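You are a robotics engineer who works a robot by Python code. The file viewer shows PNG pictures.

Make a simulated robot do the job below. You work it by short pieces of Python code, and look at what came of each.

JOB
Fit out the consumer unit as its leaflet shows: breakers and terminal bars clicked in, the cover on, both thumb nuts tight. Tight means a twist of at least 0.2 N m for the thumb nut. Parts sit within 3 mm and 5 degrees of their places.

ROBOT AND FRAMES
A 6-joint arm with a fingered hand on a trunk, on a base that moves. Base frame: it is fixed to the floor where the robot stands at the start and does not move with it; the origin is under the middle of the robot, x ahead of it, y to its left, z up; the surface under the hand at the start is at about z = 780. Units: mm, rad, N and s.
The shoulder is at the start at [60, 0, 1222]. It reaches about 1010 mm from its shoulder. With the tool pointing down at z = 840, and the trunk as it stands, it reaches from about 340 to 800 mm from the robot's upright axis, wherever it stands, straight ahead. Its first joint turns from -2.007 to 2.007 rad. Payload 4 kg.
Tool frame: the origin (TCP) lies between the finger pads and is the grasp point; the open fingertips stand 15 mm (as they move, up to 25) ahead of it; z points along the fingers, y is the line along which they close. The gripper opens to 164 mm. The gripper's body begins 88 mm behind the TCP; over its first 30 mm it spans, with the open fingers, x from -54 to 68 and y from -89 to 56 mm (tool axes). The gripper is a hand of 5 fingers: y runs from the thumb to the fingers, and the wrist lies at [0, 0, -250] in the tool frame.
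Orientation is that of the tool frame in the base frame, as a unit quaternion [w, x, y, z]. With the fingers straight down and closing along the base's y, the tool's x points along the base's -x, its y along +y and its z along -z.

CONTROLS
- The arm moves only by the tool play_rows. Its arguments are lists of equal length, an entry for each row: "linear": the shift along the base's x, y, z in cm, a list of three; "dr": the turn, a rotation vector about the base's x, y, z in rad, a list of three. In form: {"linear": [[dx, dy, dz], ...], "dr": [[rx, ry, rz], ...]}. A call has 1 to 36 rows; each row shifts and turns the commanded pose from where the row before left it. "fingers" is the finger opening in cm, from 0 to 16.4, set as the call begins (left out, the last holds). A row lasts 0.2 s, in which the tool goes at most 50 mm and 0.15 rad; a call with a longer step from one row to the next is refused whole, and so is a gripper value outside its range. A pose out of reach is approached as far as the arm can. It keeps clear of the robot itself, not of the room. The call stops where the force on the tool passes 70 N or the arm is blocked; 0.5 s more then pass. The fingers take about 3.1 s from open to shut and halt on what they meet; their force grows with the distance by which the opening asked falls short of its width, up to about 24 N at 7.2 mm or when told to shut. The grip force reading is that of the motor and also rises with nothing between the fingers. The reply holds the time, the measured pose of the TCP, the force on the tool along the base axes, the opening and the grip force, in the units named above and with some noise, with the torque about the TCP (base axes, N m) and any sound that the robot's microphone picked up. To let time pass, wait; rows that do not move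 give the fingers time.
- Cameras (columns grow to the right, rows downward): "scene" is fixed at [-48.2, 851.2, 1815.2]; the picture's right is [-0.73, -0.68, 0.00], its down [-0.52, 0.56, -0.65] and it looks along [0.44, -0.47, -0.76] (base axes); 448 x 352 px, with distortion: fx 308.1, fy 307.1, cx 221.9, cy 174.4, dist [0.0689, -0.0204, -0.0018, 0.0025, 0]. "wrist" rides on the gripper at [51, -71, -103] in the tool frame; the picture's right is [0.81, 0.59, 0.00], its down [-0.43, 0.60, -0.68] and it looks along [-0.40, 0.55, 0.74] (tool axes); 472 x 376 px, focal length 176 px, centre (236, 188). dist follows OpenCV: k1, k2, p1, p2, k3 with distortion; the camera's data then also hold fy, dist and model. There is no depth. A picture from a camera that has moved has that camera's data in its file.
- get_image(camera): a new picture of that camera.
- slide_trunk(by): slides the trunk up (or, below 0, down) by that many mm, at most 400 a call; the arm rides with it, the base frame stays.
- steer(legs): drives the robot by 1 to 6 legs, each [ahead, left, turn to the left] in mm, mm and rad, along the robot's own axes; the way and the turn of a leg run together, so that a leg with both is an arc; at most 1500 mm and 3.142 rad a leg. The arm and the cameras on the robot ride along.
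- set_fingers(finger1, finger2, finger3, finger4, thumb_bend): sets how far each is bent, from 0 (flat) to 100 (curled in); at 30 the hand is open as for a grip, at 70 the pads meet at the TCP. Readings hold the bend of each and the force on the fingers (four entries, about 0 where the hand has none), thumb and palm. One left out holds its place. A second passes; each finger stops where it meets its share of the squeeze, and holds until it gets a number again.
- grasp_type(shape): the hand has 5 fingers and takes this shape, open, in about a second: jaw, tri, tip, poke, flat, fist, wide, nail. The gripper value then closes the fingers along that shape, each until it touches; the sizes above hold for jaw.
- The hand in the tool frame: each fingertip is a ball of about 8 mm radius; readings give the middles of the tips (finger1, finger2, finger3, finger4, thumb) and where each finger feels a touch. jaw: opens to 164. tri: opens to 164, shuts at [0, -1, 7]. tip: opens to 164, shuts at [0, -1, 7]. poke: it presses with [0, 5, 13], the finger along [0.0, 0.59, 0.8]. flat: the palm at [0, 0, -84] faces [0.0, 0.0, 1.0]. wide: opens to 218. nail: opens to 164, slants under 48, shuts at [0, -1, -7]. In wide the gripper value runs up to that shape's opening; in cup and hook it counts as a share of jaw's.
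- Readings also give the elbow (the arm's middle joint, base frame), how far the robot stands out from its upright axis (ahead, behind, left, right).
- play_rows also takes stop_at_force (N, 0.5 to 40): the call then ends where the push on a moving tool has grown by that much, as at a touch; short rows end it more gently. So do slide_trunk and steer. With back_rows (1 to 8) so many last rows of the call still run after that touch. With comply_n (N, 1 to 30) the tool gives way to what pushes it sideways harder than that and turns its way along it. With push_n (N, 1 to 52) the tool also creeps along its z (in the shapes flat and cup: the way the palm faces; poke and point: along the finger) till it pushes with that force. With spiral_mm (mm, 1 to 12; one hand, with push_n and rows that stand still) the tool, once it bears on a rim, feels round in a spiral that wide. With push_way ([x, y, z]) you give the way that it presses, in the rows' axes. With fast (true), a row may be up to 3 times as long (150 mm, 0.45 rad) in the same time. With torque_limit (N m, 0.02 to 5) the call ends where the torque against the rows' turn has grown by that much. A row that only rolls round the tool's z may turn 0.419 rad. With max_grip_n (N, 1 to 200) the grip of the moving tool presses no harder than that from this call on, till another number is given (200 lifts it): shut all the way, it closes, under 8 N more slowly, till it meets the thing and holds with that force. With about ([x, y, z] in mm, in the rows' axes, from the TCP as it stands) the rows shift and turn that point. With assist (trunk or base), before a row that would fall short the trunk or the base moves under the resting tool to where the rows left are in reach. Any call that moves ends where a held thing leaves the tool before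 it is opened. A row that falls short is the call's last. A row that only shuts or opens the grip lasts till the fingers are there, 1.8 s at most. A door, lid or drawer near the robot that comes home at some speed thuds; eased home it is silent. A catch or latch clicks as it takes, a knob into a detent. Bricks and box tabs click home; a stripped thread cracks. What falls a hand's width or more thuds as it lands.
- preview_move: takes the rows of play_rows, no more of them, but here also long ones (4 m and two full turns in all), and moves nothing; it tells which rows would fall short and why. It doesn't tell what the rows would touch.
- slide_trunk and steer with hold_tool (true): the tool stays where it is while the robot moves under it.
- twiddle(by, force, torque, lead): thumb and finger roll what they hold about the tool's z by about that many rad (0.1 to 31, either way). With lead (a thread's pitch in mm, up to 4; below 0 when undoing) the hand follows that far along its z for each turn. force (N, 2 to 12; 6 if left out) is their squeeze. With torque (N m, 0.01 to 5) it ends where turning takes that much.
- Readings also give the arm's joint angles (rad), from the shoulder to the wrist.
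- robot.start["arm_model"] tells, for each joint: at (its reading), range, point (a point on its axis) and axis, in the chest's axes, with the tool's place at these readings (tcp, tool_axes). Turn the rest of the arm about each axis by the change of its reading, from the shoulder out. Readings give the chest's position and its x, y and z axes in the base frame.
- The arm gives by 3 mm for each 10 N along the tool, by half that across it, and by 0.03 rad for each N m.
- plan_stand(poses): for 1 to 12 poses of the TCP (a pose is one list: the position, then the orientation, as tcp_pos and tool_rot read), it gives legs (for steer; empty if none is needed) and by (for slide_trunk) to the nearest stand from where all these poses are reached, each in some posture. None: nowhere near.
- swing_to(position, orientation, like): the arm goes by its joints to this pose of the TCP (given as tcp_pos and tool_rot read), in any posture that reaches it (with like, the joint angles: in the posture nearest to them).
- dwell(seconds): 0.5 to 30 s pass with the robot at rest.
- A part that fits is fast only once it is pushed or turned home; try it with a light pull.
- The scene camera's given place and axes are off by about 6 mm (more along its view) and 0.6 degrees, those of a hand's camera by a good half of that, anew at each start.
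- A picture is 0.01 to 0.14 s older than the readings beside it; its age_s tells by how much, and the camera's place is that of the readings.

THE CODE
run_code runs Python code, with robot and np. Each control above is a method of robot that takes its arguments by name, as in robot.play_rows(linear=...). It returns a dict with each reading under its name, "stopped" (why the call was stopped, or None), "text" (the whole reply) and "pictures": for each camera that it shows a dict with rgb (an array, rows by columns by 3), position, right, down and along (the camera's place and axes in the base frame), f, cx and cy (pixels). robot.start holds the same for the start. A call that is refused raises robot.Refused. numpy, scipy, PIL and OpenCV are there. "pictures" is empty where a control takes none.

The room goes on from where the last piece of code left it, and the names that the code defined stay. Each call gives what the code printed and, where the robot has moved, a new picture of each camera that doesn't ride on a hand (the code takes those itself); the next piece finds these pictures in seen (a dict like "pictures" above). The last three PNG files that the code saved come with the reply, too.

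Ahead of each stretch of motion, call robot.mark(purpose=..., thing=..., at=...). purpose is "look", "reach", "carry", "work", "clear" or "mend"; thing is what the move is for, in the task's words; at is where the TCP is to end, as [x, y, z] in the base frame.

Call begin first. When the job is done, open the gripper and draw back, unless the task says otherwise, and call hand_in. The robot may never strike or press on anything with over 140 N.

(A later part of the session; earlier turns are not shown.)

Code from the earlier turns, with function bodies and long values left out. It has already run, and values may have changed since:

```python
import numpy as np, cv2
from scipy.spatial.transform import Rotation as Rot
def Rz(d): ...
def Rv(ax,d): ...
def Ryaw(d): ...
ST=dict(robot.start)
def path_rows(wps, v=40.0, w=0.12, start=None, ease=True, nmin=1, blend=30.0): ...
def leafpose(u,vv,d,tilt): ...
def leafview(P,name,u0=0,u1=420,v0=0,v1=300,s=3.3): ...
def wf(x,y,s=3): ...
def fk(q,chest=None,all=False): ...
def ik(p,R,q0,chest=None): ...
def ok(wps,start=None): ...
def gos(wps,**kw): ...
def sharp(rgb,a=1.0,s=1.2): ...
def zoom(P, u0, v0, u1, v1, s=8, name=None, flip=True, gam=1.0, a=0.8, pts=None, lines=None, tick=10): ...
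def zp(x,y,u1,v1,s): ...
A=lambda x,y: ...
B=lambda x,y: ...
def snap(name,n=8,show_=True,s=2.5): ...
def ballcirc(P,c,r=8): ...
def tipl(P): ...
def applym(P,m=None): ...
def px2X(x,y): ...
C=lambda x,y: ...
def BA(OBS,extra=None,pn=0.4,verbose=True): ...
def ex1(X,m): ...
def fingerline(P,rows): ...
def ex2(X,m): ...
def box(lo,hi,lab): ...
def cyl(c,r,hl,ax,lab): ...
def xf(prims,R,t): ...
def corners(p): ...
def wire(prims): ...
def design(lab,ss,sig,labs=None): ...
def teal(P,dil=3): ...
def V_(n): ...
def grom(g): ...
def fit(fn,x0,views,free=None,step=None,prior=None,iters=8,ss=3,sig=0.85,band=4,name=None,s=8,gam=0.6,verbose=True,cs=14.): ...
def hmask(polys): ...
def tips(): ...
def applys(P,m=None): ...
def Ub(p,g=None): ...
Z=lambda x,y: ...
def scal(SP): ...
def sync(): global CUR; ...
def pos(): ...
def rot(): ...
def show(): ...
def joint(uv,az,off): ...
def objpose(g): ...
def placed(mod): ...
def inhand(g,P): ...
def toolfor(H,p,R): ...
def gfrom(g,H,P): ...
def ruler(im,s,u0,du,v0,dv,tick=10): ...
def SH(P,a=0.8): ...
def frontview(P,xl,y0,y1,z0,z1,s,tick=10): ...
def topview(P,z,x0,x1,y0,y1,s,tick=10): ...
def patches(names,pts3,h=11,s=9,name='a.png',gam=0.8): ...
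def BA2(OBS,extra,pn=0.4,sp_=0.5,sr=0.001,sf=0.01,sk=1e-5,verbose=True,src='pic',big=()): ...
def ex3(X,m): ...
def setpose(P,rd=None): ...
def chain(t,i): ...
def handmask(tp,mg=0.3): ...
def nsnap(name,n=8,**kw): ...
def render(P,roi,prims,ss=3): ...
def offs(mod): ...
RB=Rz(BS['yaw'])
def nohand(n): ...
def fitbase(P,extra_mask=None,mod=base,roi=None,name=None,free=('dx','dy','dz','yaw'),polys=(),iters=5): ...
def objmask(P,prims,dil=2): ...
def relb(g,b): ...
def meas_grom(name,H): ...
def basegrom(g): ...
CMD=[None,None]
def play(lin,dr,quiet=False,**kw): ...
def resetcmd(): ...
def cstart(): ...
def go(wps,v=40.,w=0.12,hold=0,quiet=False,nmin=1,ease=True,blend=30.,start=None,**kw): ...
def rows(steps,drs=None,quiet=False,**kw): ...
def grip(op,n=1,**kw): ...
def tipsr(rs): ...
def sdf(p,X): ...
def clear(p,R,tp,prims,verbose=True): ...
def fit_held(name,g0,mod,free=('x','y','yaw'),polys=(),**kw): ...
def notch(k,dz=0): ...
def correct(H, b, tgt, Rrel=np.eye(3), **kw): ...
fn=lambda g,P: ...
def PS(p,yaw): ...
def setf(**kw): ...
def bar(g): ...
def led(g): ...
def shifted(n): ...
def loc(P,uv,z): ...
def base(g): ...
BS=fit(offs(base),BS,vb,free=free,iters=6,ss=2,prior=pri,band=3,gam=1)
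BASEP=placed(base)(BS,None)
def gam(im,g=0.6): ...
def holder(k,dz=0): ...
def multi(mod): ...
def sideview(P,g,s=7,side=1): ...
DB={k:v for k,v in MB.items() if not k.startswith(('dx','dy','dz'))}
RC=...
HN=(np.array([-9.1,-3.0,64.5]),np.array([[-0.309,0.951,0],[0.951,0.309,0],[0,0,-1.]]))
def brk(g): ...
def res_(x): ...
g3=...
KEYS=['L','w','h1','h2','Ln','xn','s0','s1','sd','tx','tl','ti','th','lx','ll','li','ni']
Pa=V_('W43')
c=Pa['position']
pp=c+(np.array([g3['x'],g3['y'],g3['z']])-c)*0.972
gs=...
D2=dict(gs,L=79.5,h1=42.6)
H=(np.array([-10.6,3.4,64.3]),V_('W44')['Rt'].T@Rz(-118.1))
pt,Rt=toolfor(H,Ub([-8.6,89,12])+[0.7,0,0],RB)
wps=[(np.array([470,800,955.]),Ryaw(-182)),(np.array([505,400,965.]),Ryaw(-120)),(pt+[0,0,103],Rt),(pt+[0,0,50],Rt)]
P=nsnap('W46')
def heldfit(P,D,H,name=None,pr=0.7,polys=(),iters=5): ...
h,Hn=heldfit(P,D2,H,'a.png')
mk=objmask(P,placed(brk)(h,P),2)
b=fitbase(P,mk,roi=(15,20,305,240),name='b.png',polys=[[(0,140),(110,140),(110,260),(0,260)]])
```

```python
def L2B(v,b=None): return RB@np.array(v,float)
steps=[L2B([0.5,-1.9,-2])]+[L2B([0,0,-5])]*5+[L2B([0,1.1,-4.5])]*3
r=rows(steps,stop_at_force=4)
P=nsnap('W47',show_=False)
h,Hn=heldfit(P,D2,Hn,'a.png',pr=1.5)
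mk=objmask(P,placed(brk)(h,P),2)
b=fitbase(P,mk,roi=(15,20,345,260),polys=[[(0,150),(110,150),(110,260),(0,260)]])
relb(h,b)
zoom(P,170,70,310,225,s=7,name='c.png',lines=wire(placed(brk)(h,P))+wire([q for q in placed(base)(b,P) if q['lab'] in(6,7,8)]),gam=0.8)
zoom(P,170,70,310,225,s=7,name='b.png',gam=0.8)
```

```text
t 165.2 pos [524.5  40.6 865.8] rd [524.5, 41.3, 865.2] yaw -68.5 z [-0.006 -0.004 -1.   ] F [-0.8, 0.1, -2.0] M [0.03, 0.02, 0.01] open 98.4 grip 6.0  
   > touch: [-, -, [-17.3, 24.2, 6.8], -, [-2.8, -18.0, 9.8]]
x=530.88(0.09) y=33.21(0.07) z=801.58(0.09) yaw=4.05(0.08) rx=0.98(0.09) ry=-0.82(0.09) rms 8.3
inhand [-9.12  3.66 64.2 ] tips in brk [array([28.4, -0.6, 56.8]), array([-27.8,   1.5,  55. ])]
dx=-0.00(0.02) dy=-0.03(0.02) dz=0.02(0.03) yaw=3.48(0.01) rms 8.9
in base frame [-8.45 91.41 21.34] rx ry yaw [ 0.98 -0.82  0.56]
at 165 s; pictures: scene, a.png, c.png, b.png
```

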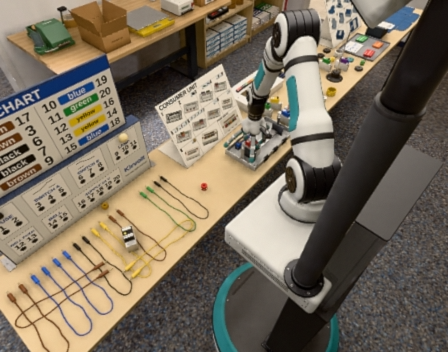

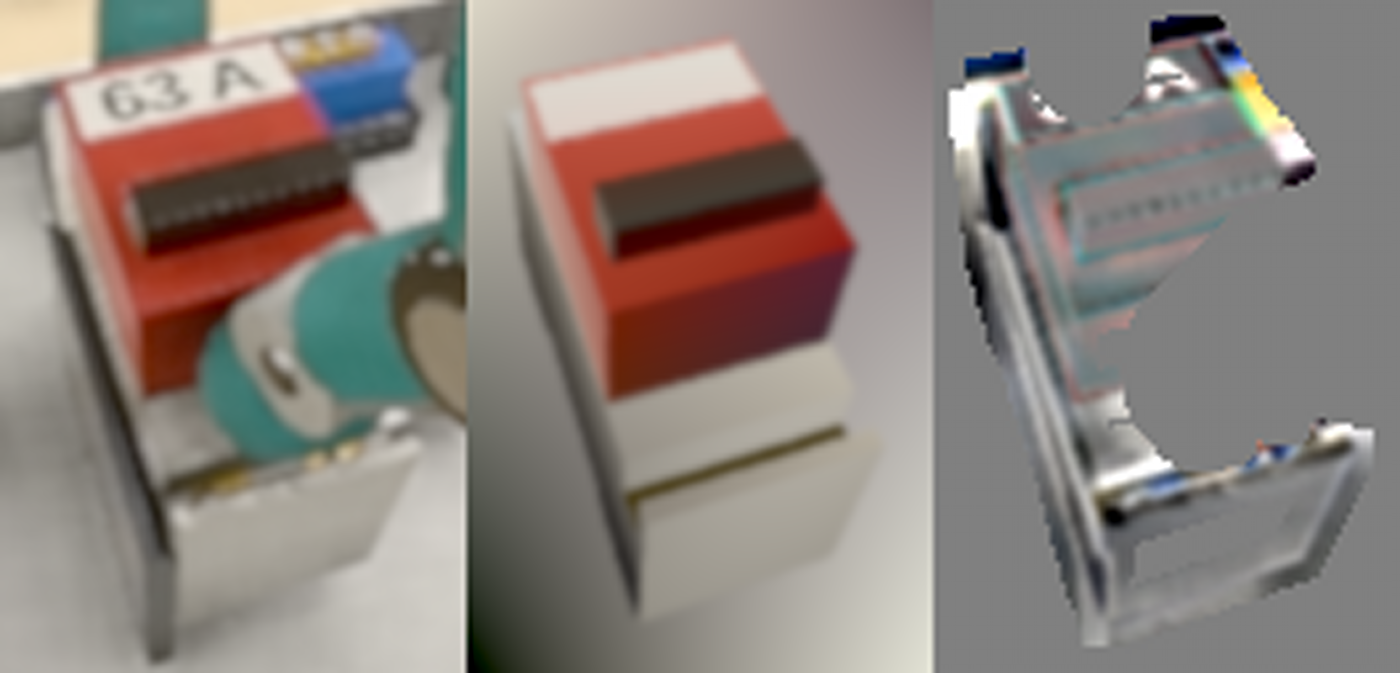

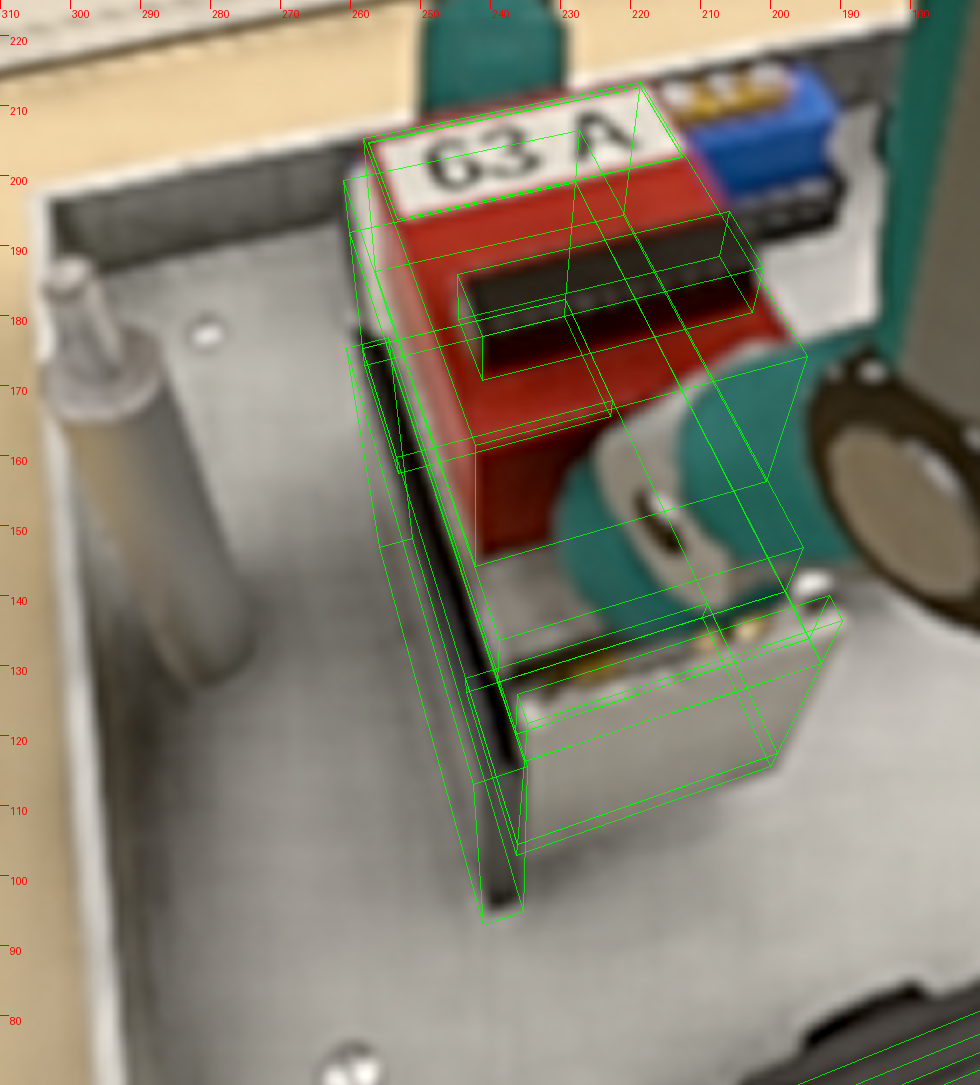

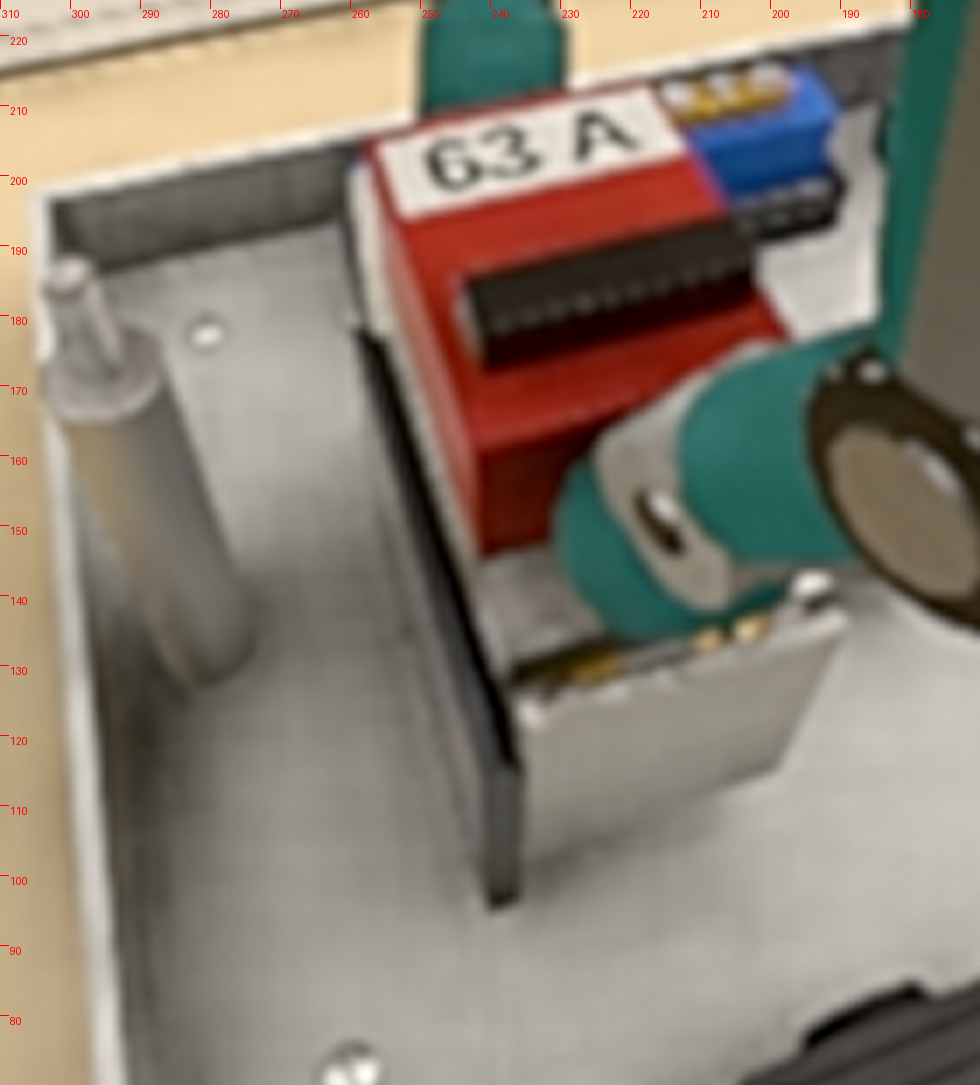

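```python
r=rows([[0,0,-2.5]]*5,stop_at_force=4);print(r['text'][:300])
P=nsnap('W48',show_=False)
h,Hn=heldfit(P,D2,Hn,'a.png',pr=1.5)
relb(h,b)
```

```text
t 166.7 pos [524.7  40.  861. ] rd [524.4, 39.9, 861.3] yaw -68.4 z [-0.006 -0.004 -1.   ] F [-0.2, -1.5, -0.8] M [0.02, 0.02, 0.02] open 98.3 grip 6.9 STOP stopped in row 5: the force on the tool changed by as much as was asked; the commanded pose now lies on the row's line, as far along as the tool got
   > touch: [-, -, [-16.6, 23.8, 7.5], -, [-1.8, -17.4, 9.9]]
   > stopped in row 5: the force on the tool changed by as much as was asked; the commanded pose now lies on the row's line, as far along as the tool got
time_s: 166.7
tcp_pos: [524.4, 39.9, 861.3]
tool_rot: [-0.001, 0.563, 0.827, -0.005]
wrist_force: [-0.2, -1.5, -0.8]
moment: [0.02, 0.02, 0.02]
opening: 98.3
grip_force: 6.9
shape: fingers
bend: [6.0, 0.0, 57.0, 9.0, 65.0]
finger forces: [0.0, 0.0, 6.5, 0.0, 7.1, 0.0]
fingertips: [[111.2, -35.8, -9.
x=531.00(0.09) y=32.42(0.07) z=796.88(0.09) yaw=4.26(0.07) rx=0.74(0.09) ry=-0.66(0.09) rms 7.8
inhand [-9.25  3.45 64.08] tips in brk [array([28.1,  0.2, 57.3]), array([-27.8,   1.5,  54.8])]
in base frame [-8.38 90.61 16.64] rx ry yaw [ 0.74 -0.66  0.78]
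at 167 s; pictures: scene, a.png
```

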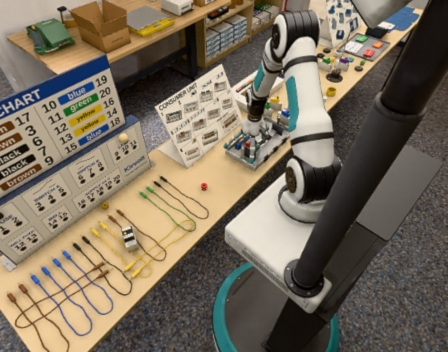

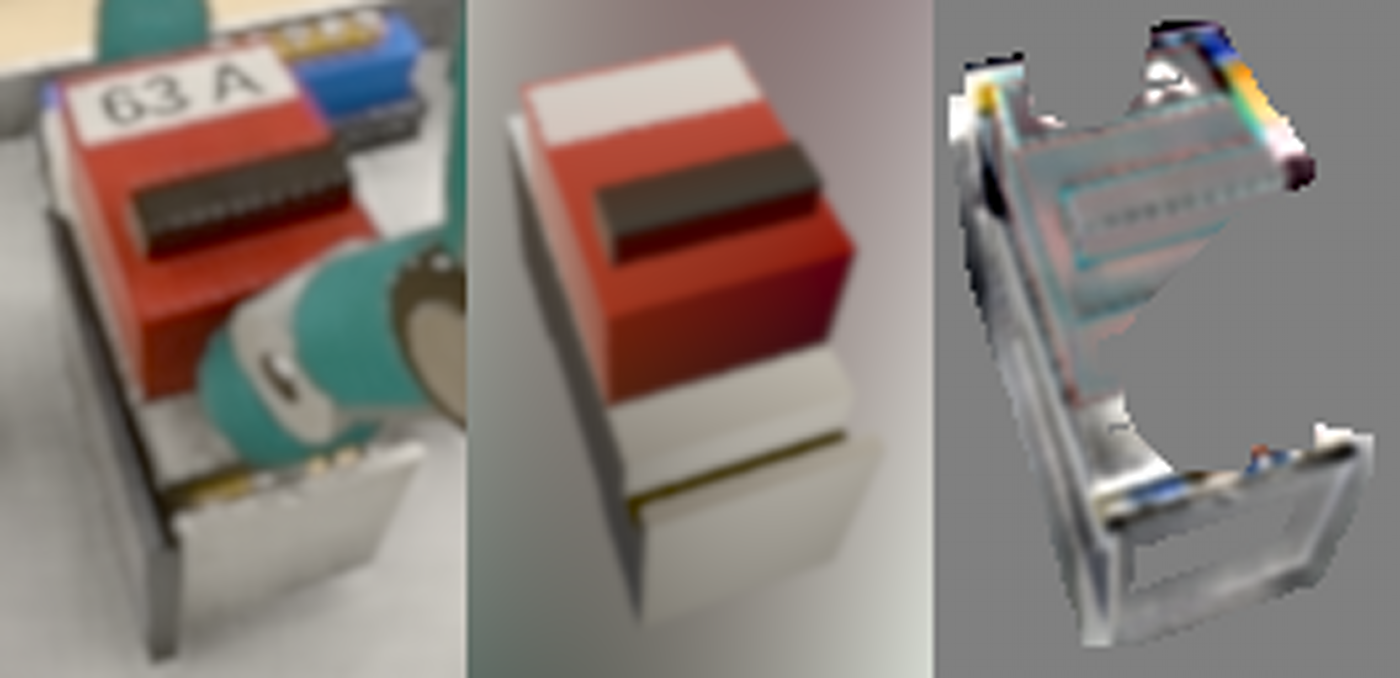

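```python
robot.mark(purpose='work',thing='main switch',at=[524,40,856])
r=rows([[0,0,0]]*2,push_n=8,spiral_mm=2.5,push_way=[0,0,-1])
P=nsnap('W49',show_=False)
h,Hn=heldfit(P,D2,Hn,'a.png',pr=1.5)
relb(h,b)
```

```text
t 169.0 pos [525.2  39.6 858.2] rd [525.9, 39.2, 858.5] yaw -67.7 z [-0.005 -0.013 -1.   ] F [1.7, 0.2, 0.6] M [-0.01, 0.01, 0.0] open 98.5 grip 6.9 STOP stopped in row 2: it sank and bears again, or is held from two sides; the commanded pose is now the measured one
   > mean force: [0.48, -1.02, 3.5]
   > touch: [-, -, [-17.5, 25.2, 7.2], -, [-2.1, -16.6, 9.4]]
   > the tool went since the first touch: [-0.1, -1.1, -1.1]
   > heard: snap
   > stopped in row 2: it sank and bears again, or is held from two sides; the commanded pose is now the measured one
x=531.68(0.10) y=32.47(0.07) z=794.55(0.09) yaw=4.70(0.08) rx=1.32(0.09) ry=0.90(0.09) rms 8.2
inhand [-8.43  3.85 63.7 ] tips in brk [array([27.9,  0.2, 57.6]), array([-27.6,   2.1,  53.9])]
in base frame [-7.7  90.62 14.31] rx ry yaw [1.32 0.9  1.22]
at 169 s; pictures: scene, a.png
```

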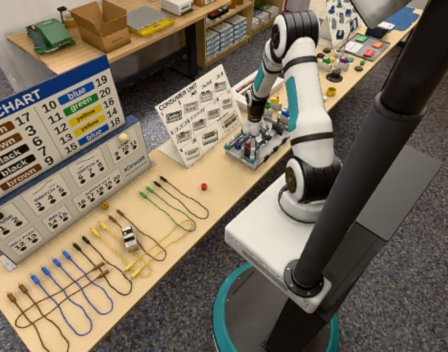

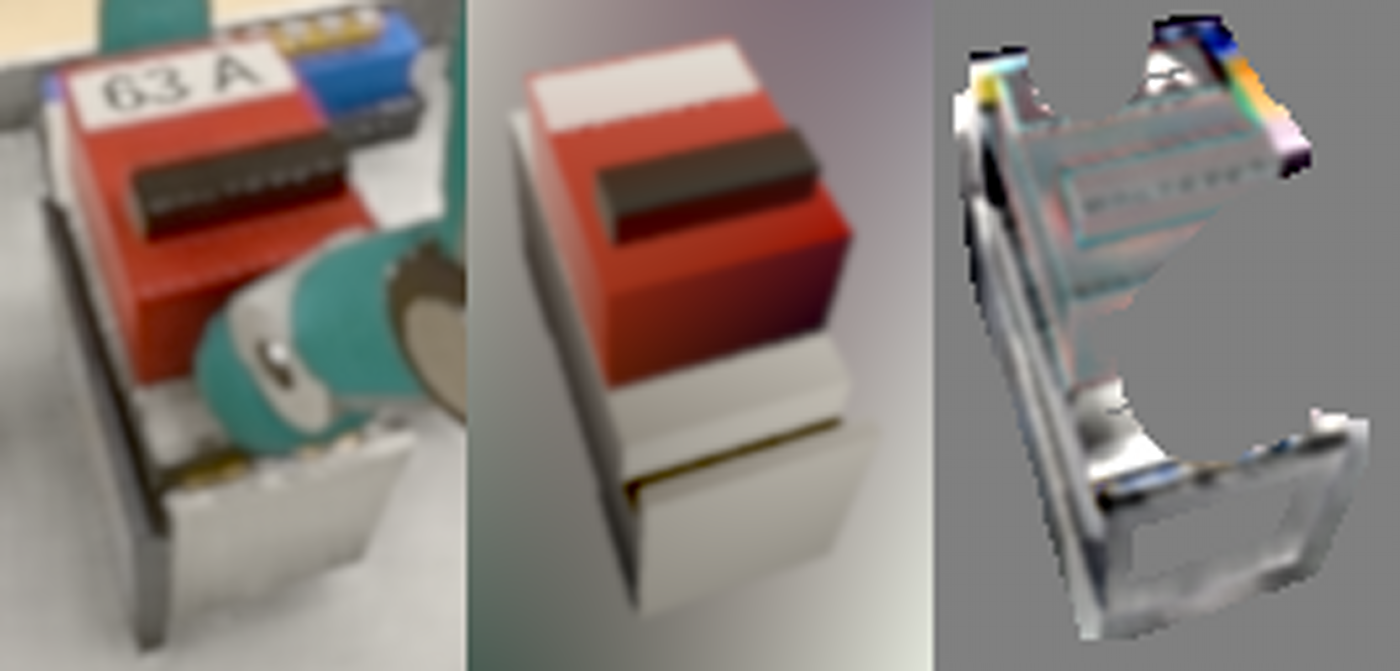

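```python
r=rows([[0,0,1.2]]*4+[[0,0,0]]*3)
P=nsnap('W50',show_=False)
h2,Hn2=heldfit(P,D2,inhand(h,P),'a.png',pr=1.5)
relb(h2,b);tips()
```

```text
t 170.4 pos [524.2  39.4 859.6] rd [524.1, 39.9, 859.6] yaw -67.8 z [-0.007 -0.012 -1.   ] F [0.7, 2.1, -7.1] M [0.09, 0.1, 0.03] open 98.5 grip 5.4  
   > mean force: [1.36, 1.35, -6.86]
   > touch: [-, -, [-16.3, 27.1, 6.8], -, [-2.3, -17.0, 8.8]]
x=532.44(0.11) y=32.58(0.07) z=794.18(0.09) yaw=4.67(0.08) rx=1.44(0.09) ry=-0.37(0.10) rms 8.2
inhand [-8.93  5.77 65.42] tips in brk [array([27.8, -0.2, 58.5]), array([-28.2,   2.1,  56.3])]
in base frame [-6.93 90.68 13.93] rx ry yaw [ 1.44 -0.37  1.19]
tips [[111.2, -35.8, -9.8], [69.3, 95.7, -11.9], [-19.3, 30.8, 6.6], [-110.8, -36.2, -9.7], [-0.1, -21.9, 9.5]] bend [6.0, 0.0, 56.0, 9.0, 66.0] ff [0.0, 0.1, 6.0, 0.0, 4.5, 0.1]
at 170 s; pictures: scene, a.png
```

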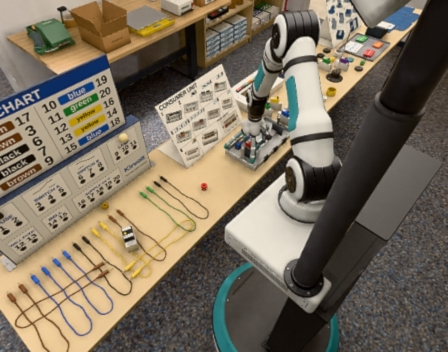

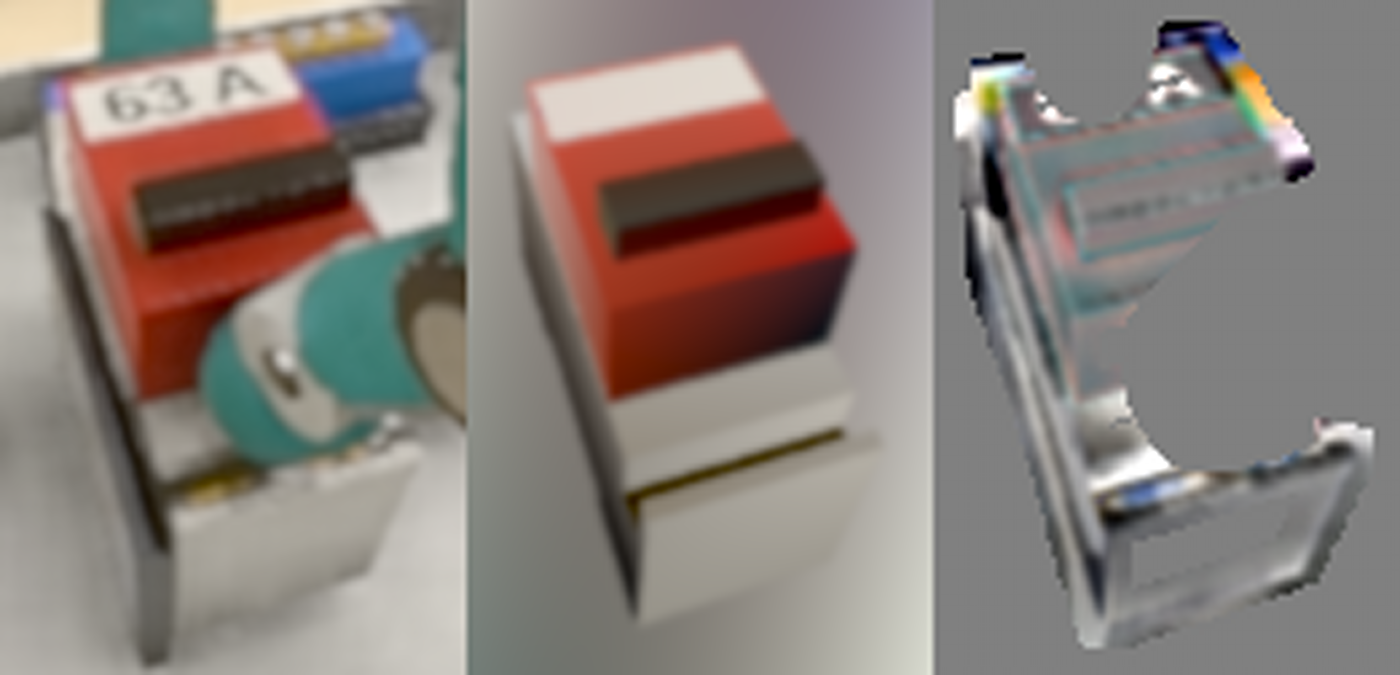

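```python
SEAT={'main':dict(h2)}
robot.mark(purpose='clear',thing='main switch',at=[524,40,905])
setf(finger3=53,thumb_bend=56)
HN=(np.array([-9.8,0.,63.5]),HN[1])
rc=dict(D2,x=RC['x'],y=RC['y'],z=780.4,yaw=RC['yaw'],rx=0,ry=0)
pt,Rt=toolfor(HN,*objpose(rc));print(pt)
robot.mark(purpose='reach',thing='RCD',at=pt.round().tolist())
p0,R0=sync()
wps=[(p0+[0,0,55],R0),(np.array([520,360,925.]),Ryaw(10)),(pt+[0,0,68],Rt),(pt+[0,0,46],Rt)]
gos(wps,v=45,w=0.14,hold=1,blend=22);tips()
P=nsnap('W51',show_=False)
rc=fit(placed(brk),rc,[(P,None)],free=['x','y','yaw'],iters=8,name='a.png')
print(inhand(rc,P))
```

```text
t 171.6 pos [524.3  38.4 862.3] rd [523.8, 38.2, 862.7] yaw -67.8 z [-0.003 -0.014 -1.   ] F [0.4, -1.0, -0.4] M [0.01, 0.02, -0.05] open 97.1 grip 0.0  
   > mean force: [0.11, 0.54, -1.59]
tips [[111.2, -35.8, -9.8], [69.3, 95.7, -11.9], [-24.8, 35.3, 5.8], [-110.8, -36.2, -9.7], [-0.1, -36.8, 7.1]] bend [6.0, 0.0, 53.0, 9.0, 56.0] ff [0.0, 0.0, 0.1, 0.1, 0.0, 0.1]
[554.28315268 668.62654817 843.9       ]
t 178.2 pos [553.6 669.  889.6] rd [554.1, 668.4, 889.8] yaw 84.5 z [-0.001 -0.007 -1.   ] F [0.2, -0.4, -0.1] M [0.01, -0.01, 0.03] open 97.1 grip 0.0  
tips [[111.2, -35.8, -9.8], [69.3, 95.7, -11.9], [-24.8, 35.3, 5.8], [-110.8, -36.2, -9.7], [-0.3, -37.1, 5.9]] bend [6.0, 0.0, 53.0, 9.0, 56.0] ff [0.0, 0.0, 0.1, 0.1, 0.0, 0.0]
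x=555.22(0.03) y=678.77(0.04) yaw=156.20(0.07) rms 8.4
(array([-10.66379625,  -0.75178908, 109.11872778]), array([[-3.13172312e-01,  9.49669948e-01,  7.07766418e-03],
       [ 9.49694953e-01,  3.13175817e-01,  6.36194382e-04],
       [-1.61237858e-03,  6.92086042e-03, -9.99974751e-01]]))
at 178 s; pictures: scene, a.png
```

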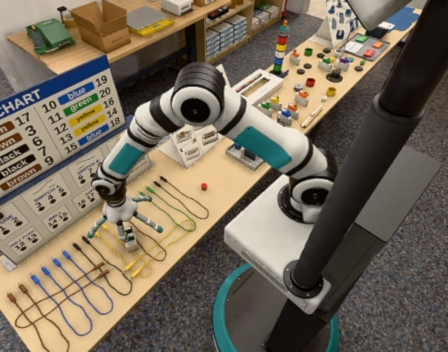

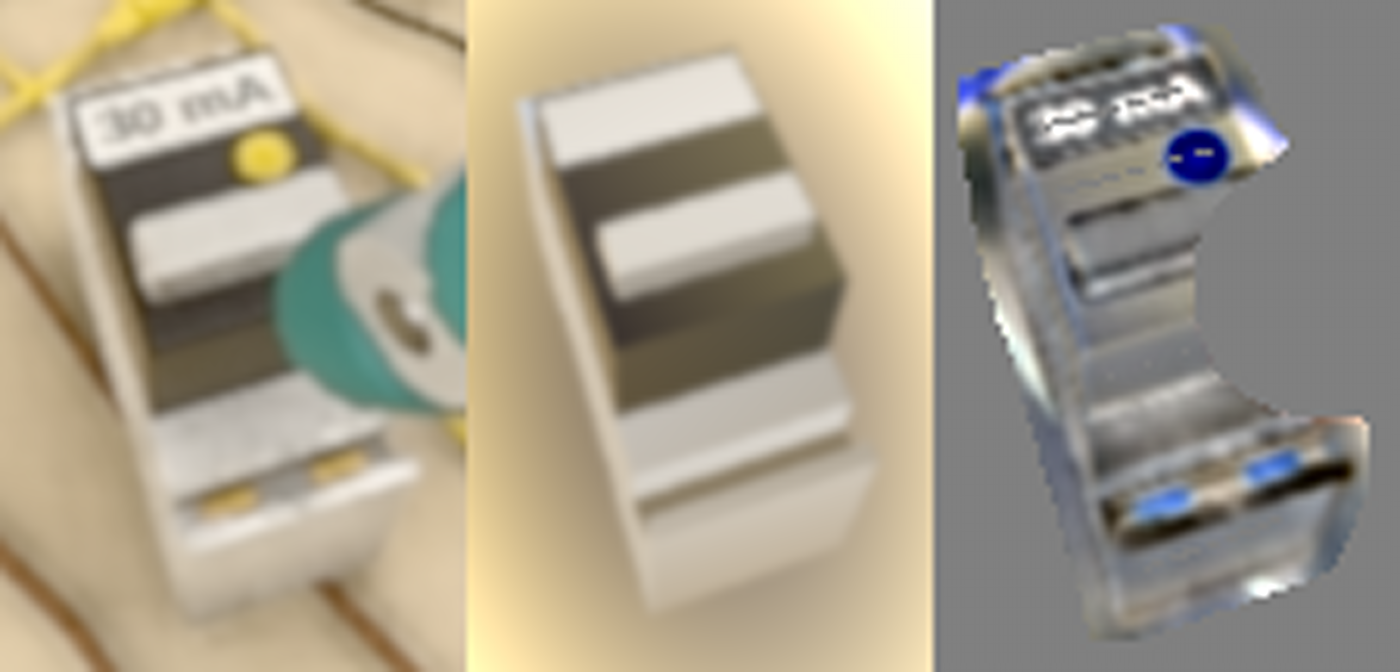

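```python
HN=(np.array([-8.75,-2.85,63.3]),HN[1])
pt,Rt=toolfor(HN,*objpose(rc));print(pt)
go([(pt+[0,0,25],Rt),(pt,Rt)],v=14,hold=1)
P=nsnap('W52',show_=False)
rc=fit(placed(brk),rc,[(P,None)],free=['x','y','yaw'],iters=6,name='a.png')
Hn=inhand(rc,P);print(Hn[0],'tool origin in brk',-Hn[1].T@Hn[0], -HN[1].T@HN[0])
```

```text
[551.4982182  670.35345106 843.7       ]
t 179.7 pos [551.  670.6 843.5] rd [551.2, 670.8, 844.0] yaw 84.1 z [-0.004  0.    -1.   ] F [0.8, -0.7, -0.3] M [0.01, 0.03, 0.01] open 97.1 grip 0.1  
x=554.03(0.03) y=679.32(0.03) yaw=156.52(0.07) rms 7.9
[-8.96645753 -2.30280572 63.11692572] tool origin in brk [-0.72784049  9.16743453 63.12586616] [6.6000e-03 9.2019e+00 6.3300e+01]
at 180 s; pictures: scene, a.png
```

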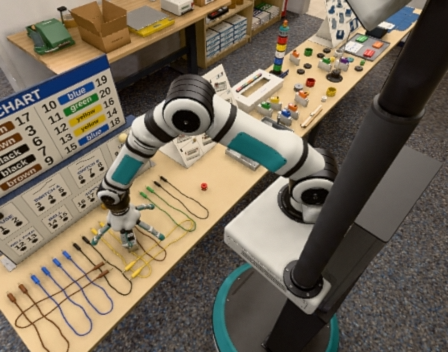

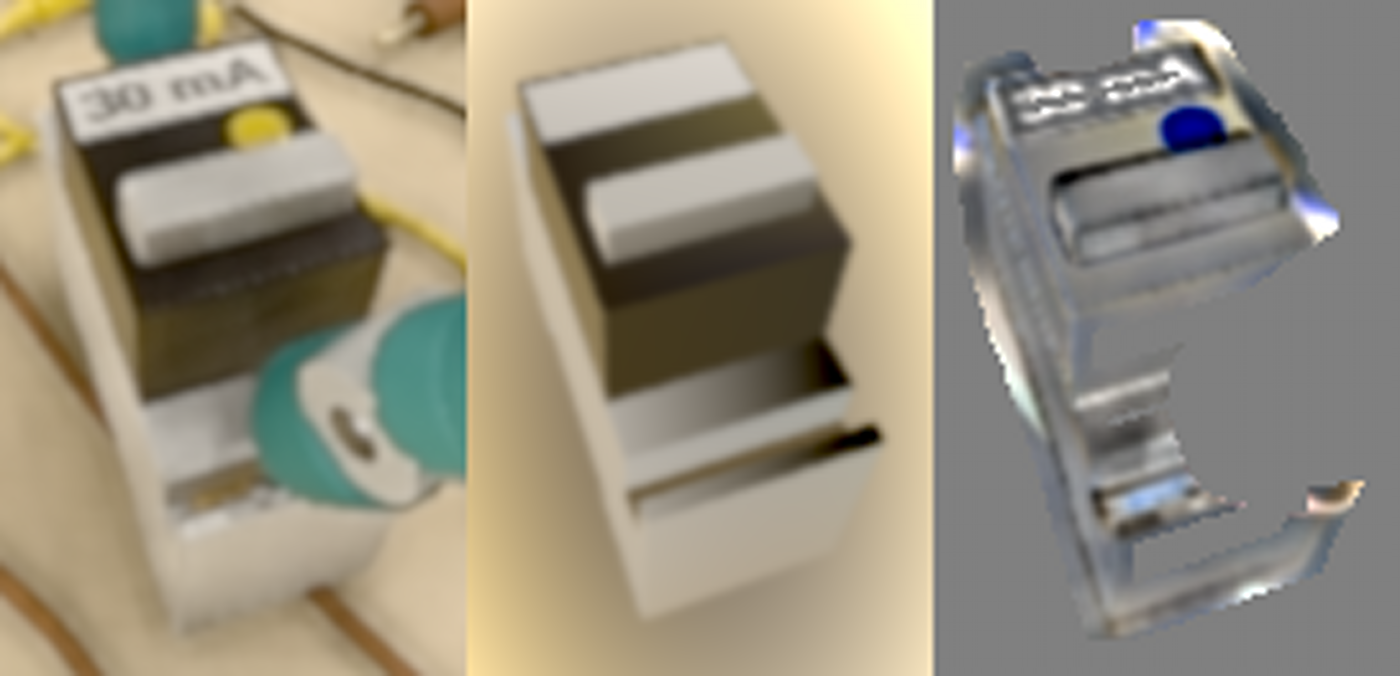

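```python
setf(finger3=85,thumb_bend=85)
P=nsnap('W53',show_=False)
h,H=heldfit(P,D2,Hn,None,pr=0.3)
assert min(ST['finger forces'][2],ST['finger forces'][4])>4
pt,Rt=toolfor(H,Ub([-8.2,52.5,14]),RB);print(pt)
robot.mark(purpose='carry',thing='RCD',at=pt.round().tolist())
p0,R0=sync()
wps=[(p0+[0,0,60],R0),(np.array([535,560,955.]),Ryaw(50)),(np.array([520,300,965.]),Ryaw(-15)),(pt+[0,0,103],Rt),(pt+[0,0,72],Rt)]
gos(wps,v=40,w=0.13,hold=1,blend=22);tips()
P=nsnap('W54')
h,Hn=heldfit(P,D2,H,'a.png',pr=1.5)
```

```text
t 181.0 pos [551.4 670.8 844.4] rd [551.5, 670.4, 844.9] yaw 84.0 z [ 0.001  0.    -1.   ] F [1.9, -0.7, 1.3] M [-0.03, -0.1, 0.01] open 98.1 grip 5.9  
   > mean force: [0.86, -0.02, 0.86]
   > touch: [-, -, [-17.4, 23.0, 5.3], -, [-2.3, -19.2, 9.8]]
tips [[111.2, -35.8, -9.8], [69.3, 95.7, -11.9], [-18.2, 27.9, 4.8], [-110.8, -36.2, -9.7], [-0.1, -24.7, 10.1]] bend [6.0, 0.0, 58.0, 9.0, 65.0] ff [0.1, 0.0, 5.6, 0.0, 6.8, 0.1]
x=554.68(0.10) y=679.47(0.08) z=781.31(0.10) yaw=156.47(0.11) rx=-0.13(0.12) ry=0.25(0.09) rms 10.3
inhand [-8.97 -2.3  63.12] tips in brk [array([31.4,  0.2, 58.4]), array([-24.2,   1.6,  52.9])]
[532.21009849   3.52571202 857.3467785 ]
PREVIEW: would fall short: row 4, 5, 6, 7 (row 4: joint 6 at its end (1 is at the shoulder); short by 40.0 mm and 0.244 rad; another posture of the arm reaches the last pose; with assist the robot looks for a place from which the rows are in reach)
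Traceback (most recent call last):
  File "code104", line 9, in <module>
    gos(wps,v=40,w=0.13,hold=1,blend=22);tips()
    ~~~^^^^^^^^^^^^^^^^^^^^^^^^^^^^^^^^^
  File "code11", line 8, in gos
    assert ok(wps); return go(wps,**kw)
           ~~^^^^^
AssertionError
at 181 s; pictures: scene
```

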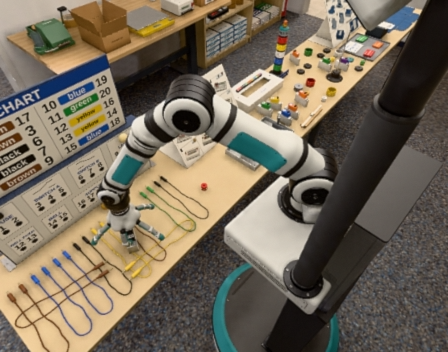

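```python
print(ST['text'][-520:])
print(CMD)
lin,dr=path_rows(wps,v=80,w=0.25,ease=False,start=None)
print(np.round(lin,1),np.round(dr,2))
```

```text
ertips: [[111.2, -35.8, -9.8], [69.3, 95.7, -11.9], [-18.2, 27.9, 4.8], [-110.8, -36.2, -9.7], [-0.1, -24.7, 10.1]]
touch: [-, -, [-17.4, 23.0, 5.3], -, [-2.3, -19.2, 9.8]]
joint angles: [-0.665, 0.881, 0.0, 1.693, -0.002, 0.564, -2.372]
elbow: [354.0, 514.2, 1414.8]
trunk travel left (down, up): [-750.0, 240.0]
robot x, y, heading: [58.2, 329.6, -0.001]
stands out: [583.0, 323.0, 459.0, 308.0]
chest position: [60.7, 334.4, 1220.6]
chest axes: [[1.0, -0.0001, -0.0015], [0.0001, 1.0, -0.0022], [0.0015, 0.0022, 1.0]]
[array([551.34090669, 670.44761778, 843.63905316]), array([[-1.01706844e-01, -9.94813607e-01, -1.26686366e-03],
       [-9.94814413e-01,  1.01706811e-01,  9.09720396e-05],
       [ 3.83484403e-05,  1.26954671e-03, -9.99999193e-01]]), True]
[[-0.1 -0.7  5.7]
 [-0.5 -3.2  2.1]
 [-0.5 -3.1  1.4]
 [-0.5 -3.6  1.4]
 [-0.3 -4.5  0.6]
 [-0.3 -5.7  0.2]
 [-0.3 -5.7  0.2]
 [-0.3 -5.7  0.2]
 [-0.2 -4.5  0.1]
 [ 0.1 -3.8 -0. ]
 [ 0.1 -3.  -0. ]
 [ 0.1 -3.  -0. ]
 [ 0.1 -3.  -0. ]
 [ 0.1 -3.  -0. ]
 [ 0.1 -3.  -0. ]
 [ 0.1 -3.  -0. ]
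 [ 0.1 -3.  -0. ]
 [ 0.1 -3.  -0. ]
 [ 0.1 -1.9 -3.1]] [[-0.    0.    0.06]
 [-0.    0.    0.25]
 [-0.    0.    0.25]
 [-0.    0.    0.25]
 [ 0.   -0.   -0.11]
 [ 0.   -0.   -0.25]
 [ 0.   -0.   -0.25]
 [ 0.   -0.   -0.25]
 [ 0.    0.   -0.25]
 [ 0.    0.   -0.25]
 [ 0.    0.   -0.25]
 [ 0.    0.   -0.25]
 [ 0.    0.   -0.25]
 [ 0.    0.   -0.25]
 [ 0.    0.   -0.25]
 [ 0.    0.   -0.25]
 [ 0.    0.   -0.25]
 [ 0.    0.   -0.25]
 [ 0.    0.   -0.15]]
at 181 s; pictures: none, as the robot has not moved
```

```python
def Ryaw(d): return Rz(d)@np.diag([-1.,1,-1])
import types,dis
used=set()
def names(co):
    s={i.argval for i in dis.get_instructions(co) if i.opname=='LOAD_GLOBAL'}
    for c_ in co.co_consts:
        if isinstance(c_,types.CodeType): s|=names(c_)
    return s
for k_,f_ in list(globals().items()):
    if isinstance(f_,types.FunctionType) and f_.__globals__ is globals():
        u_=[n for n in names(f_.__code__) if n in globals() and not callable(globals()[n]) and not isinstance(globals()[n],types.ModuleType)]
        if u_: print(k_,u_,end='; ')
pc,Rc_=sync()
wps=[(pc+[0,0,60],Rc_),(np.array([535,560,955.]),Ryaw(50)),(np.array([520,300,965.]),Ryaw(-15)),(pt+[0,0,103],Rt),(pt+[0,0,72],Rt)]
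gos(wps,v=40,w=0.13,hold=1,blend=22);tips()
P=nsnap('W54')
h,Hn=heldfit(P,D2,H,'a.png',pr=1.5)
```

```text
grab ['robot']; show ['ST']; prev ['robot']; cam2tool ['CAMR', 'CAMP']; leafpose ['lex', 'lup', 'LB', 'ln']; leafview ['LB', 'lex', 'lup']; fk ['ST', 'AM']; ok ['robot']; snap ['ST', 'CAMR', 'CAMP', 'VIEWS']; setpose ['ST', 'CAMR', 'CAMP']; applym ['MNT', 'CAMR', 'CAMP']; px2X ['O', 'sc', 'lex', 'lup']; BA ['MNT', 'VIEWS']; ex2 ['W5']; render ['_RC']; V_ ['VIEWS']; tips ['ST']; applys ['SM']; Ub ['BS']; scal ['S1']; sync ['CUR', 'robot']; joint ['CAMP', 'PT']; frontview ['RB']; topview ['RB']; BA2 ['MNT', 'RD', 'VIEWS']; chain ['AZ']; handmask ['VIEWS']; _render ['JIT']; fitbase ['BS']; meas_grom ['GR', 'thumb9']; fn ['b']; play ['CMD', 'LOG', 'robot']; resetcmd ['CMD', 'ST']; cstart ['CMD']; tipsr ['AZ']; setf ['robot']; shifted ['BS']; loc ['BS', 'RB']; _base0 ['GR']; res_ ['obs']; L2B ['RB']; t 187.5 pos [532.9   3.  930.8] rd [532.6, 2.4, 930.4] yaw -68.8 z [ 0.004  0.    -1.   ] F [0.3, -0.8, -1.7] M [0.02, -0.03, -0.04] open 98.1 grip 5.8  
   > touch: [-, -, [-16.6, 22.6, 4.7], -, [-2.0, -18.4, 9.7]]
tips [[111.2, -35.8, -9.8], [69.3, 95.7, -11.9], [-19.0, 29.4, 4.9], [-110.8, -36.2, -9.7], [-0.5, -24.3, 9.8]] bend [6.0, 0.0, 58.0, 9.0, 65.0] ff [0.0, 0.0, 5.5, 0.0, 5.6, 0.0]
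x=534.25(0.10) y=-6.14(0.09) z=867.72(0.08) yaw=3.61(0.11) rx=-0.07(0.12) ry=-0.06(0.09) rms 10.5
inhand [-8.97 -2.3  63.12] tips in brk [array([33.1, -0.1, 58.3]), array([-23.7,   1.4,  53.2])]
at 188 s; pictures: scene, w.png, a.png
```

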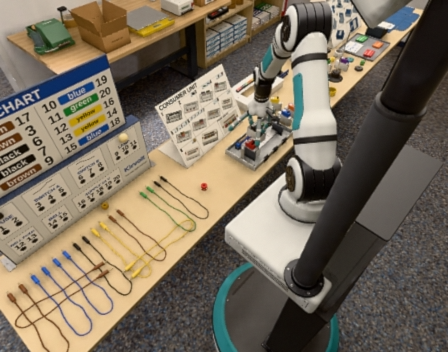

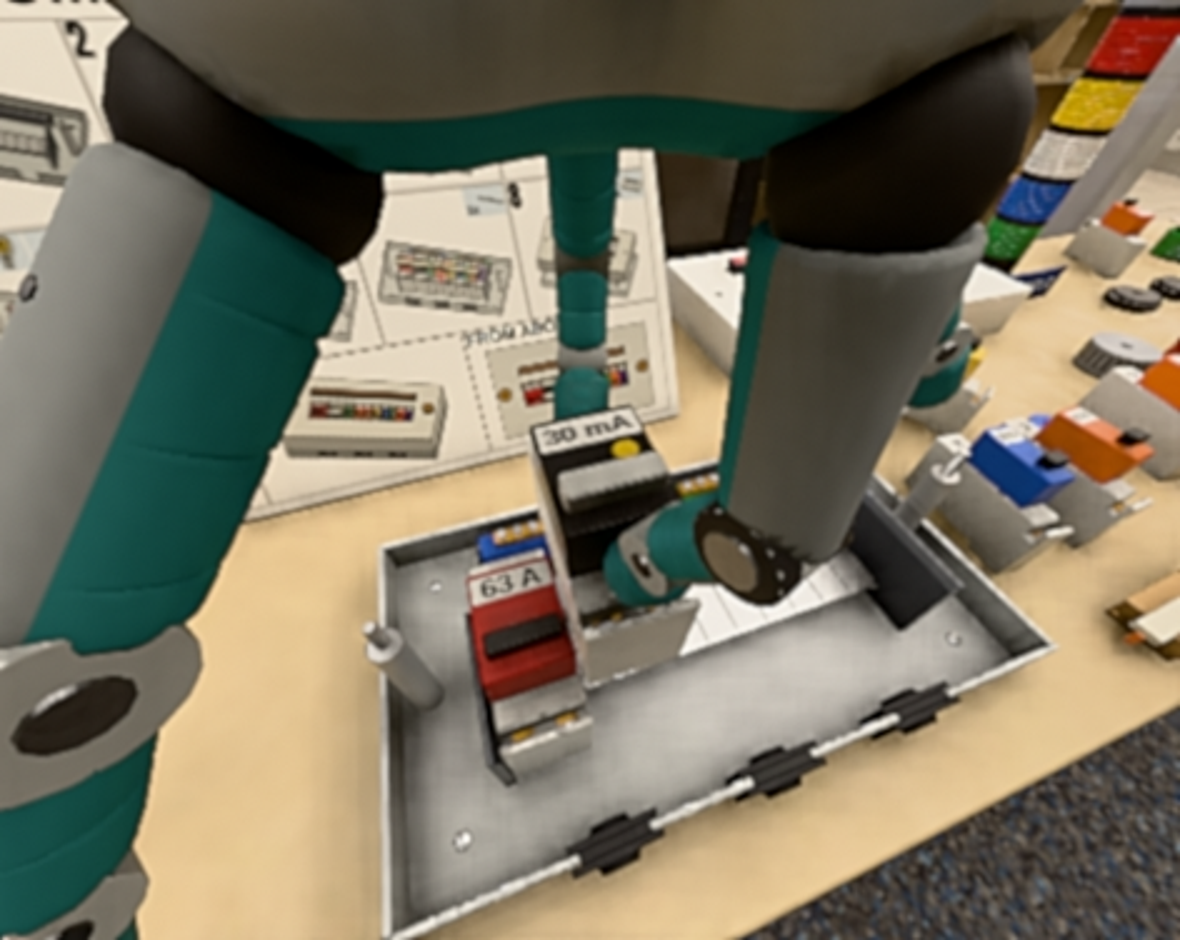

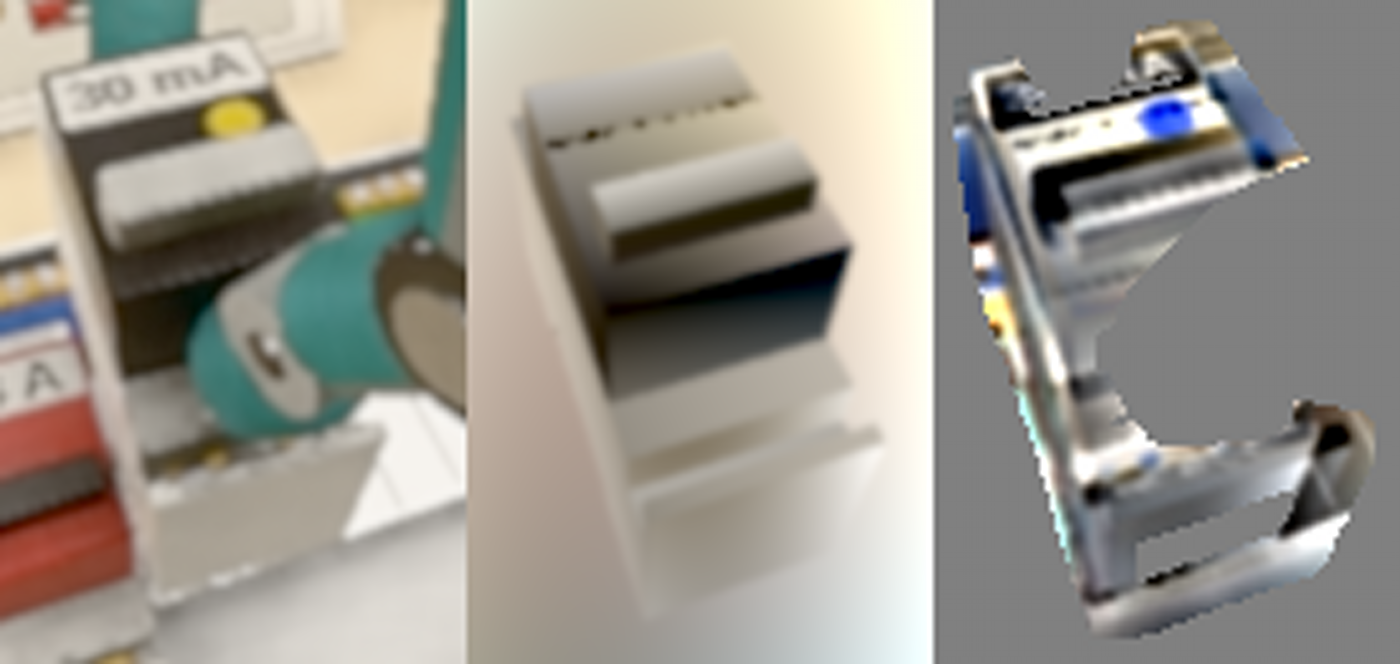

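```python
def heldfit(P,D,H,name=None,pr=1.5,polys=(),iters=7,recentre=True):
    if recentre:
        m_=H[1].T@((P['tips'][2]+P['tips'][4])/2-H[0]);H=(H[0]+H[1]@np.array([m_[0],0,0]),H[1])
    h=gfrom(D,H,P)
    h=fit(placed(brk),h,[(P,None,polys)],free=['x','y','z','yaw','rx','ry'],prior={'rx':pr,'ry':pr,'z':0.15},iters=iters,name=name)
    Hn=inhand(h,P);print('inhand',Hn[0].round(2),'tips in brk',[(Hn[1].T@(np.array(t)-Hn[0])).round(1) for t in (P['tips'][2],P['tips'][4])])
    return h,Hn
h,Hn=heldfit(P,D2,H,'a.png')
def seated(y,D=None,x=-8.0,z=14.0,b=None):
    b=b or BS;p_,R_=objpose(b);p_=p_+R_@np.array([x,y,z]);return dict(D or DB,x=p_[0],y=p_[1],z=p_[2],yaw=b['yaw'],rx=0,ry=0)
m0=seated(90.5,D2)
mk=objmask(P,placed(brk)(h,P),2)
b=fitbase(P,mk|objmask(P,placed(brk)(m0,P),2),roi=(35,0,345,240),polys=[[(0,140),(125,140),(125,260),(0,260)]])
P2=dict(P,hand=P['hand']|mk)
m1=fit(placed(brk),m0,[(P2,None)],free=['x','y','z','yaw','rx'],prior={'z':0.3,'rx':0.5},iters=6,name='b.png')
relb(m1,b);relb(h,b)
```

```text
x=538.99(0.07) y=-4.68(0.06) z=867.83(0.08) yaw=2.13(0.08) rx=-0.84(0.07) ry=-0.94(0.07) rms 8.8
inhand [-9.32  2.65 63.03] tips in brk [array([29.1, -1.3, 57.8]), array([-27.7,  -1.2,  53.6])]
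dx=0.27(0.02) dy=-0.19(0.03) dz=0.28(0.04) yaw=3.58(0.01) rms 9.3
x=532.44(0.06) y=31.52(0.16) z=795.07(0.14) yaw=3.76(0.13) rx=0.32(0.18) rms 7.8
in base frame [-7.1  89.81 14.56] rx ry yaw [0.32 0.   0.18]
in base frame [-2.82 53.27 87.33] rx ry yaw [-0.84 -0.94 -1.45]
at 188 s; pictures: a.png, b.png
```

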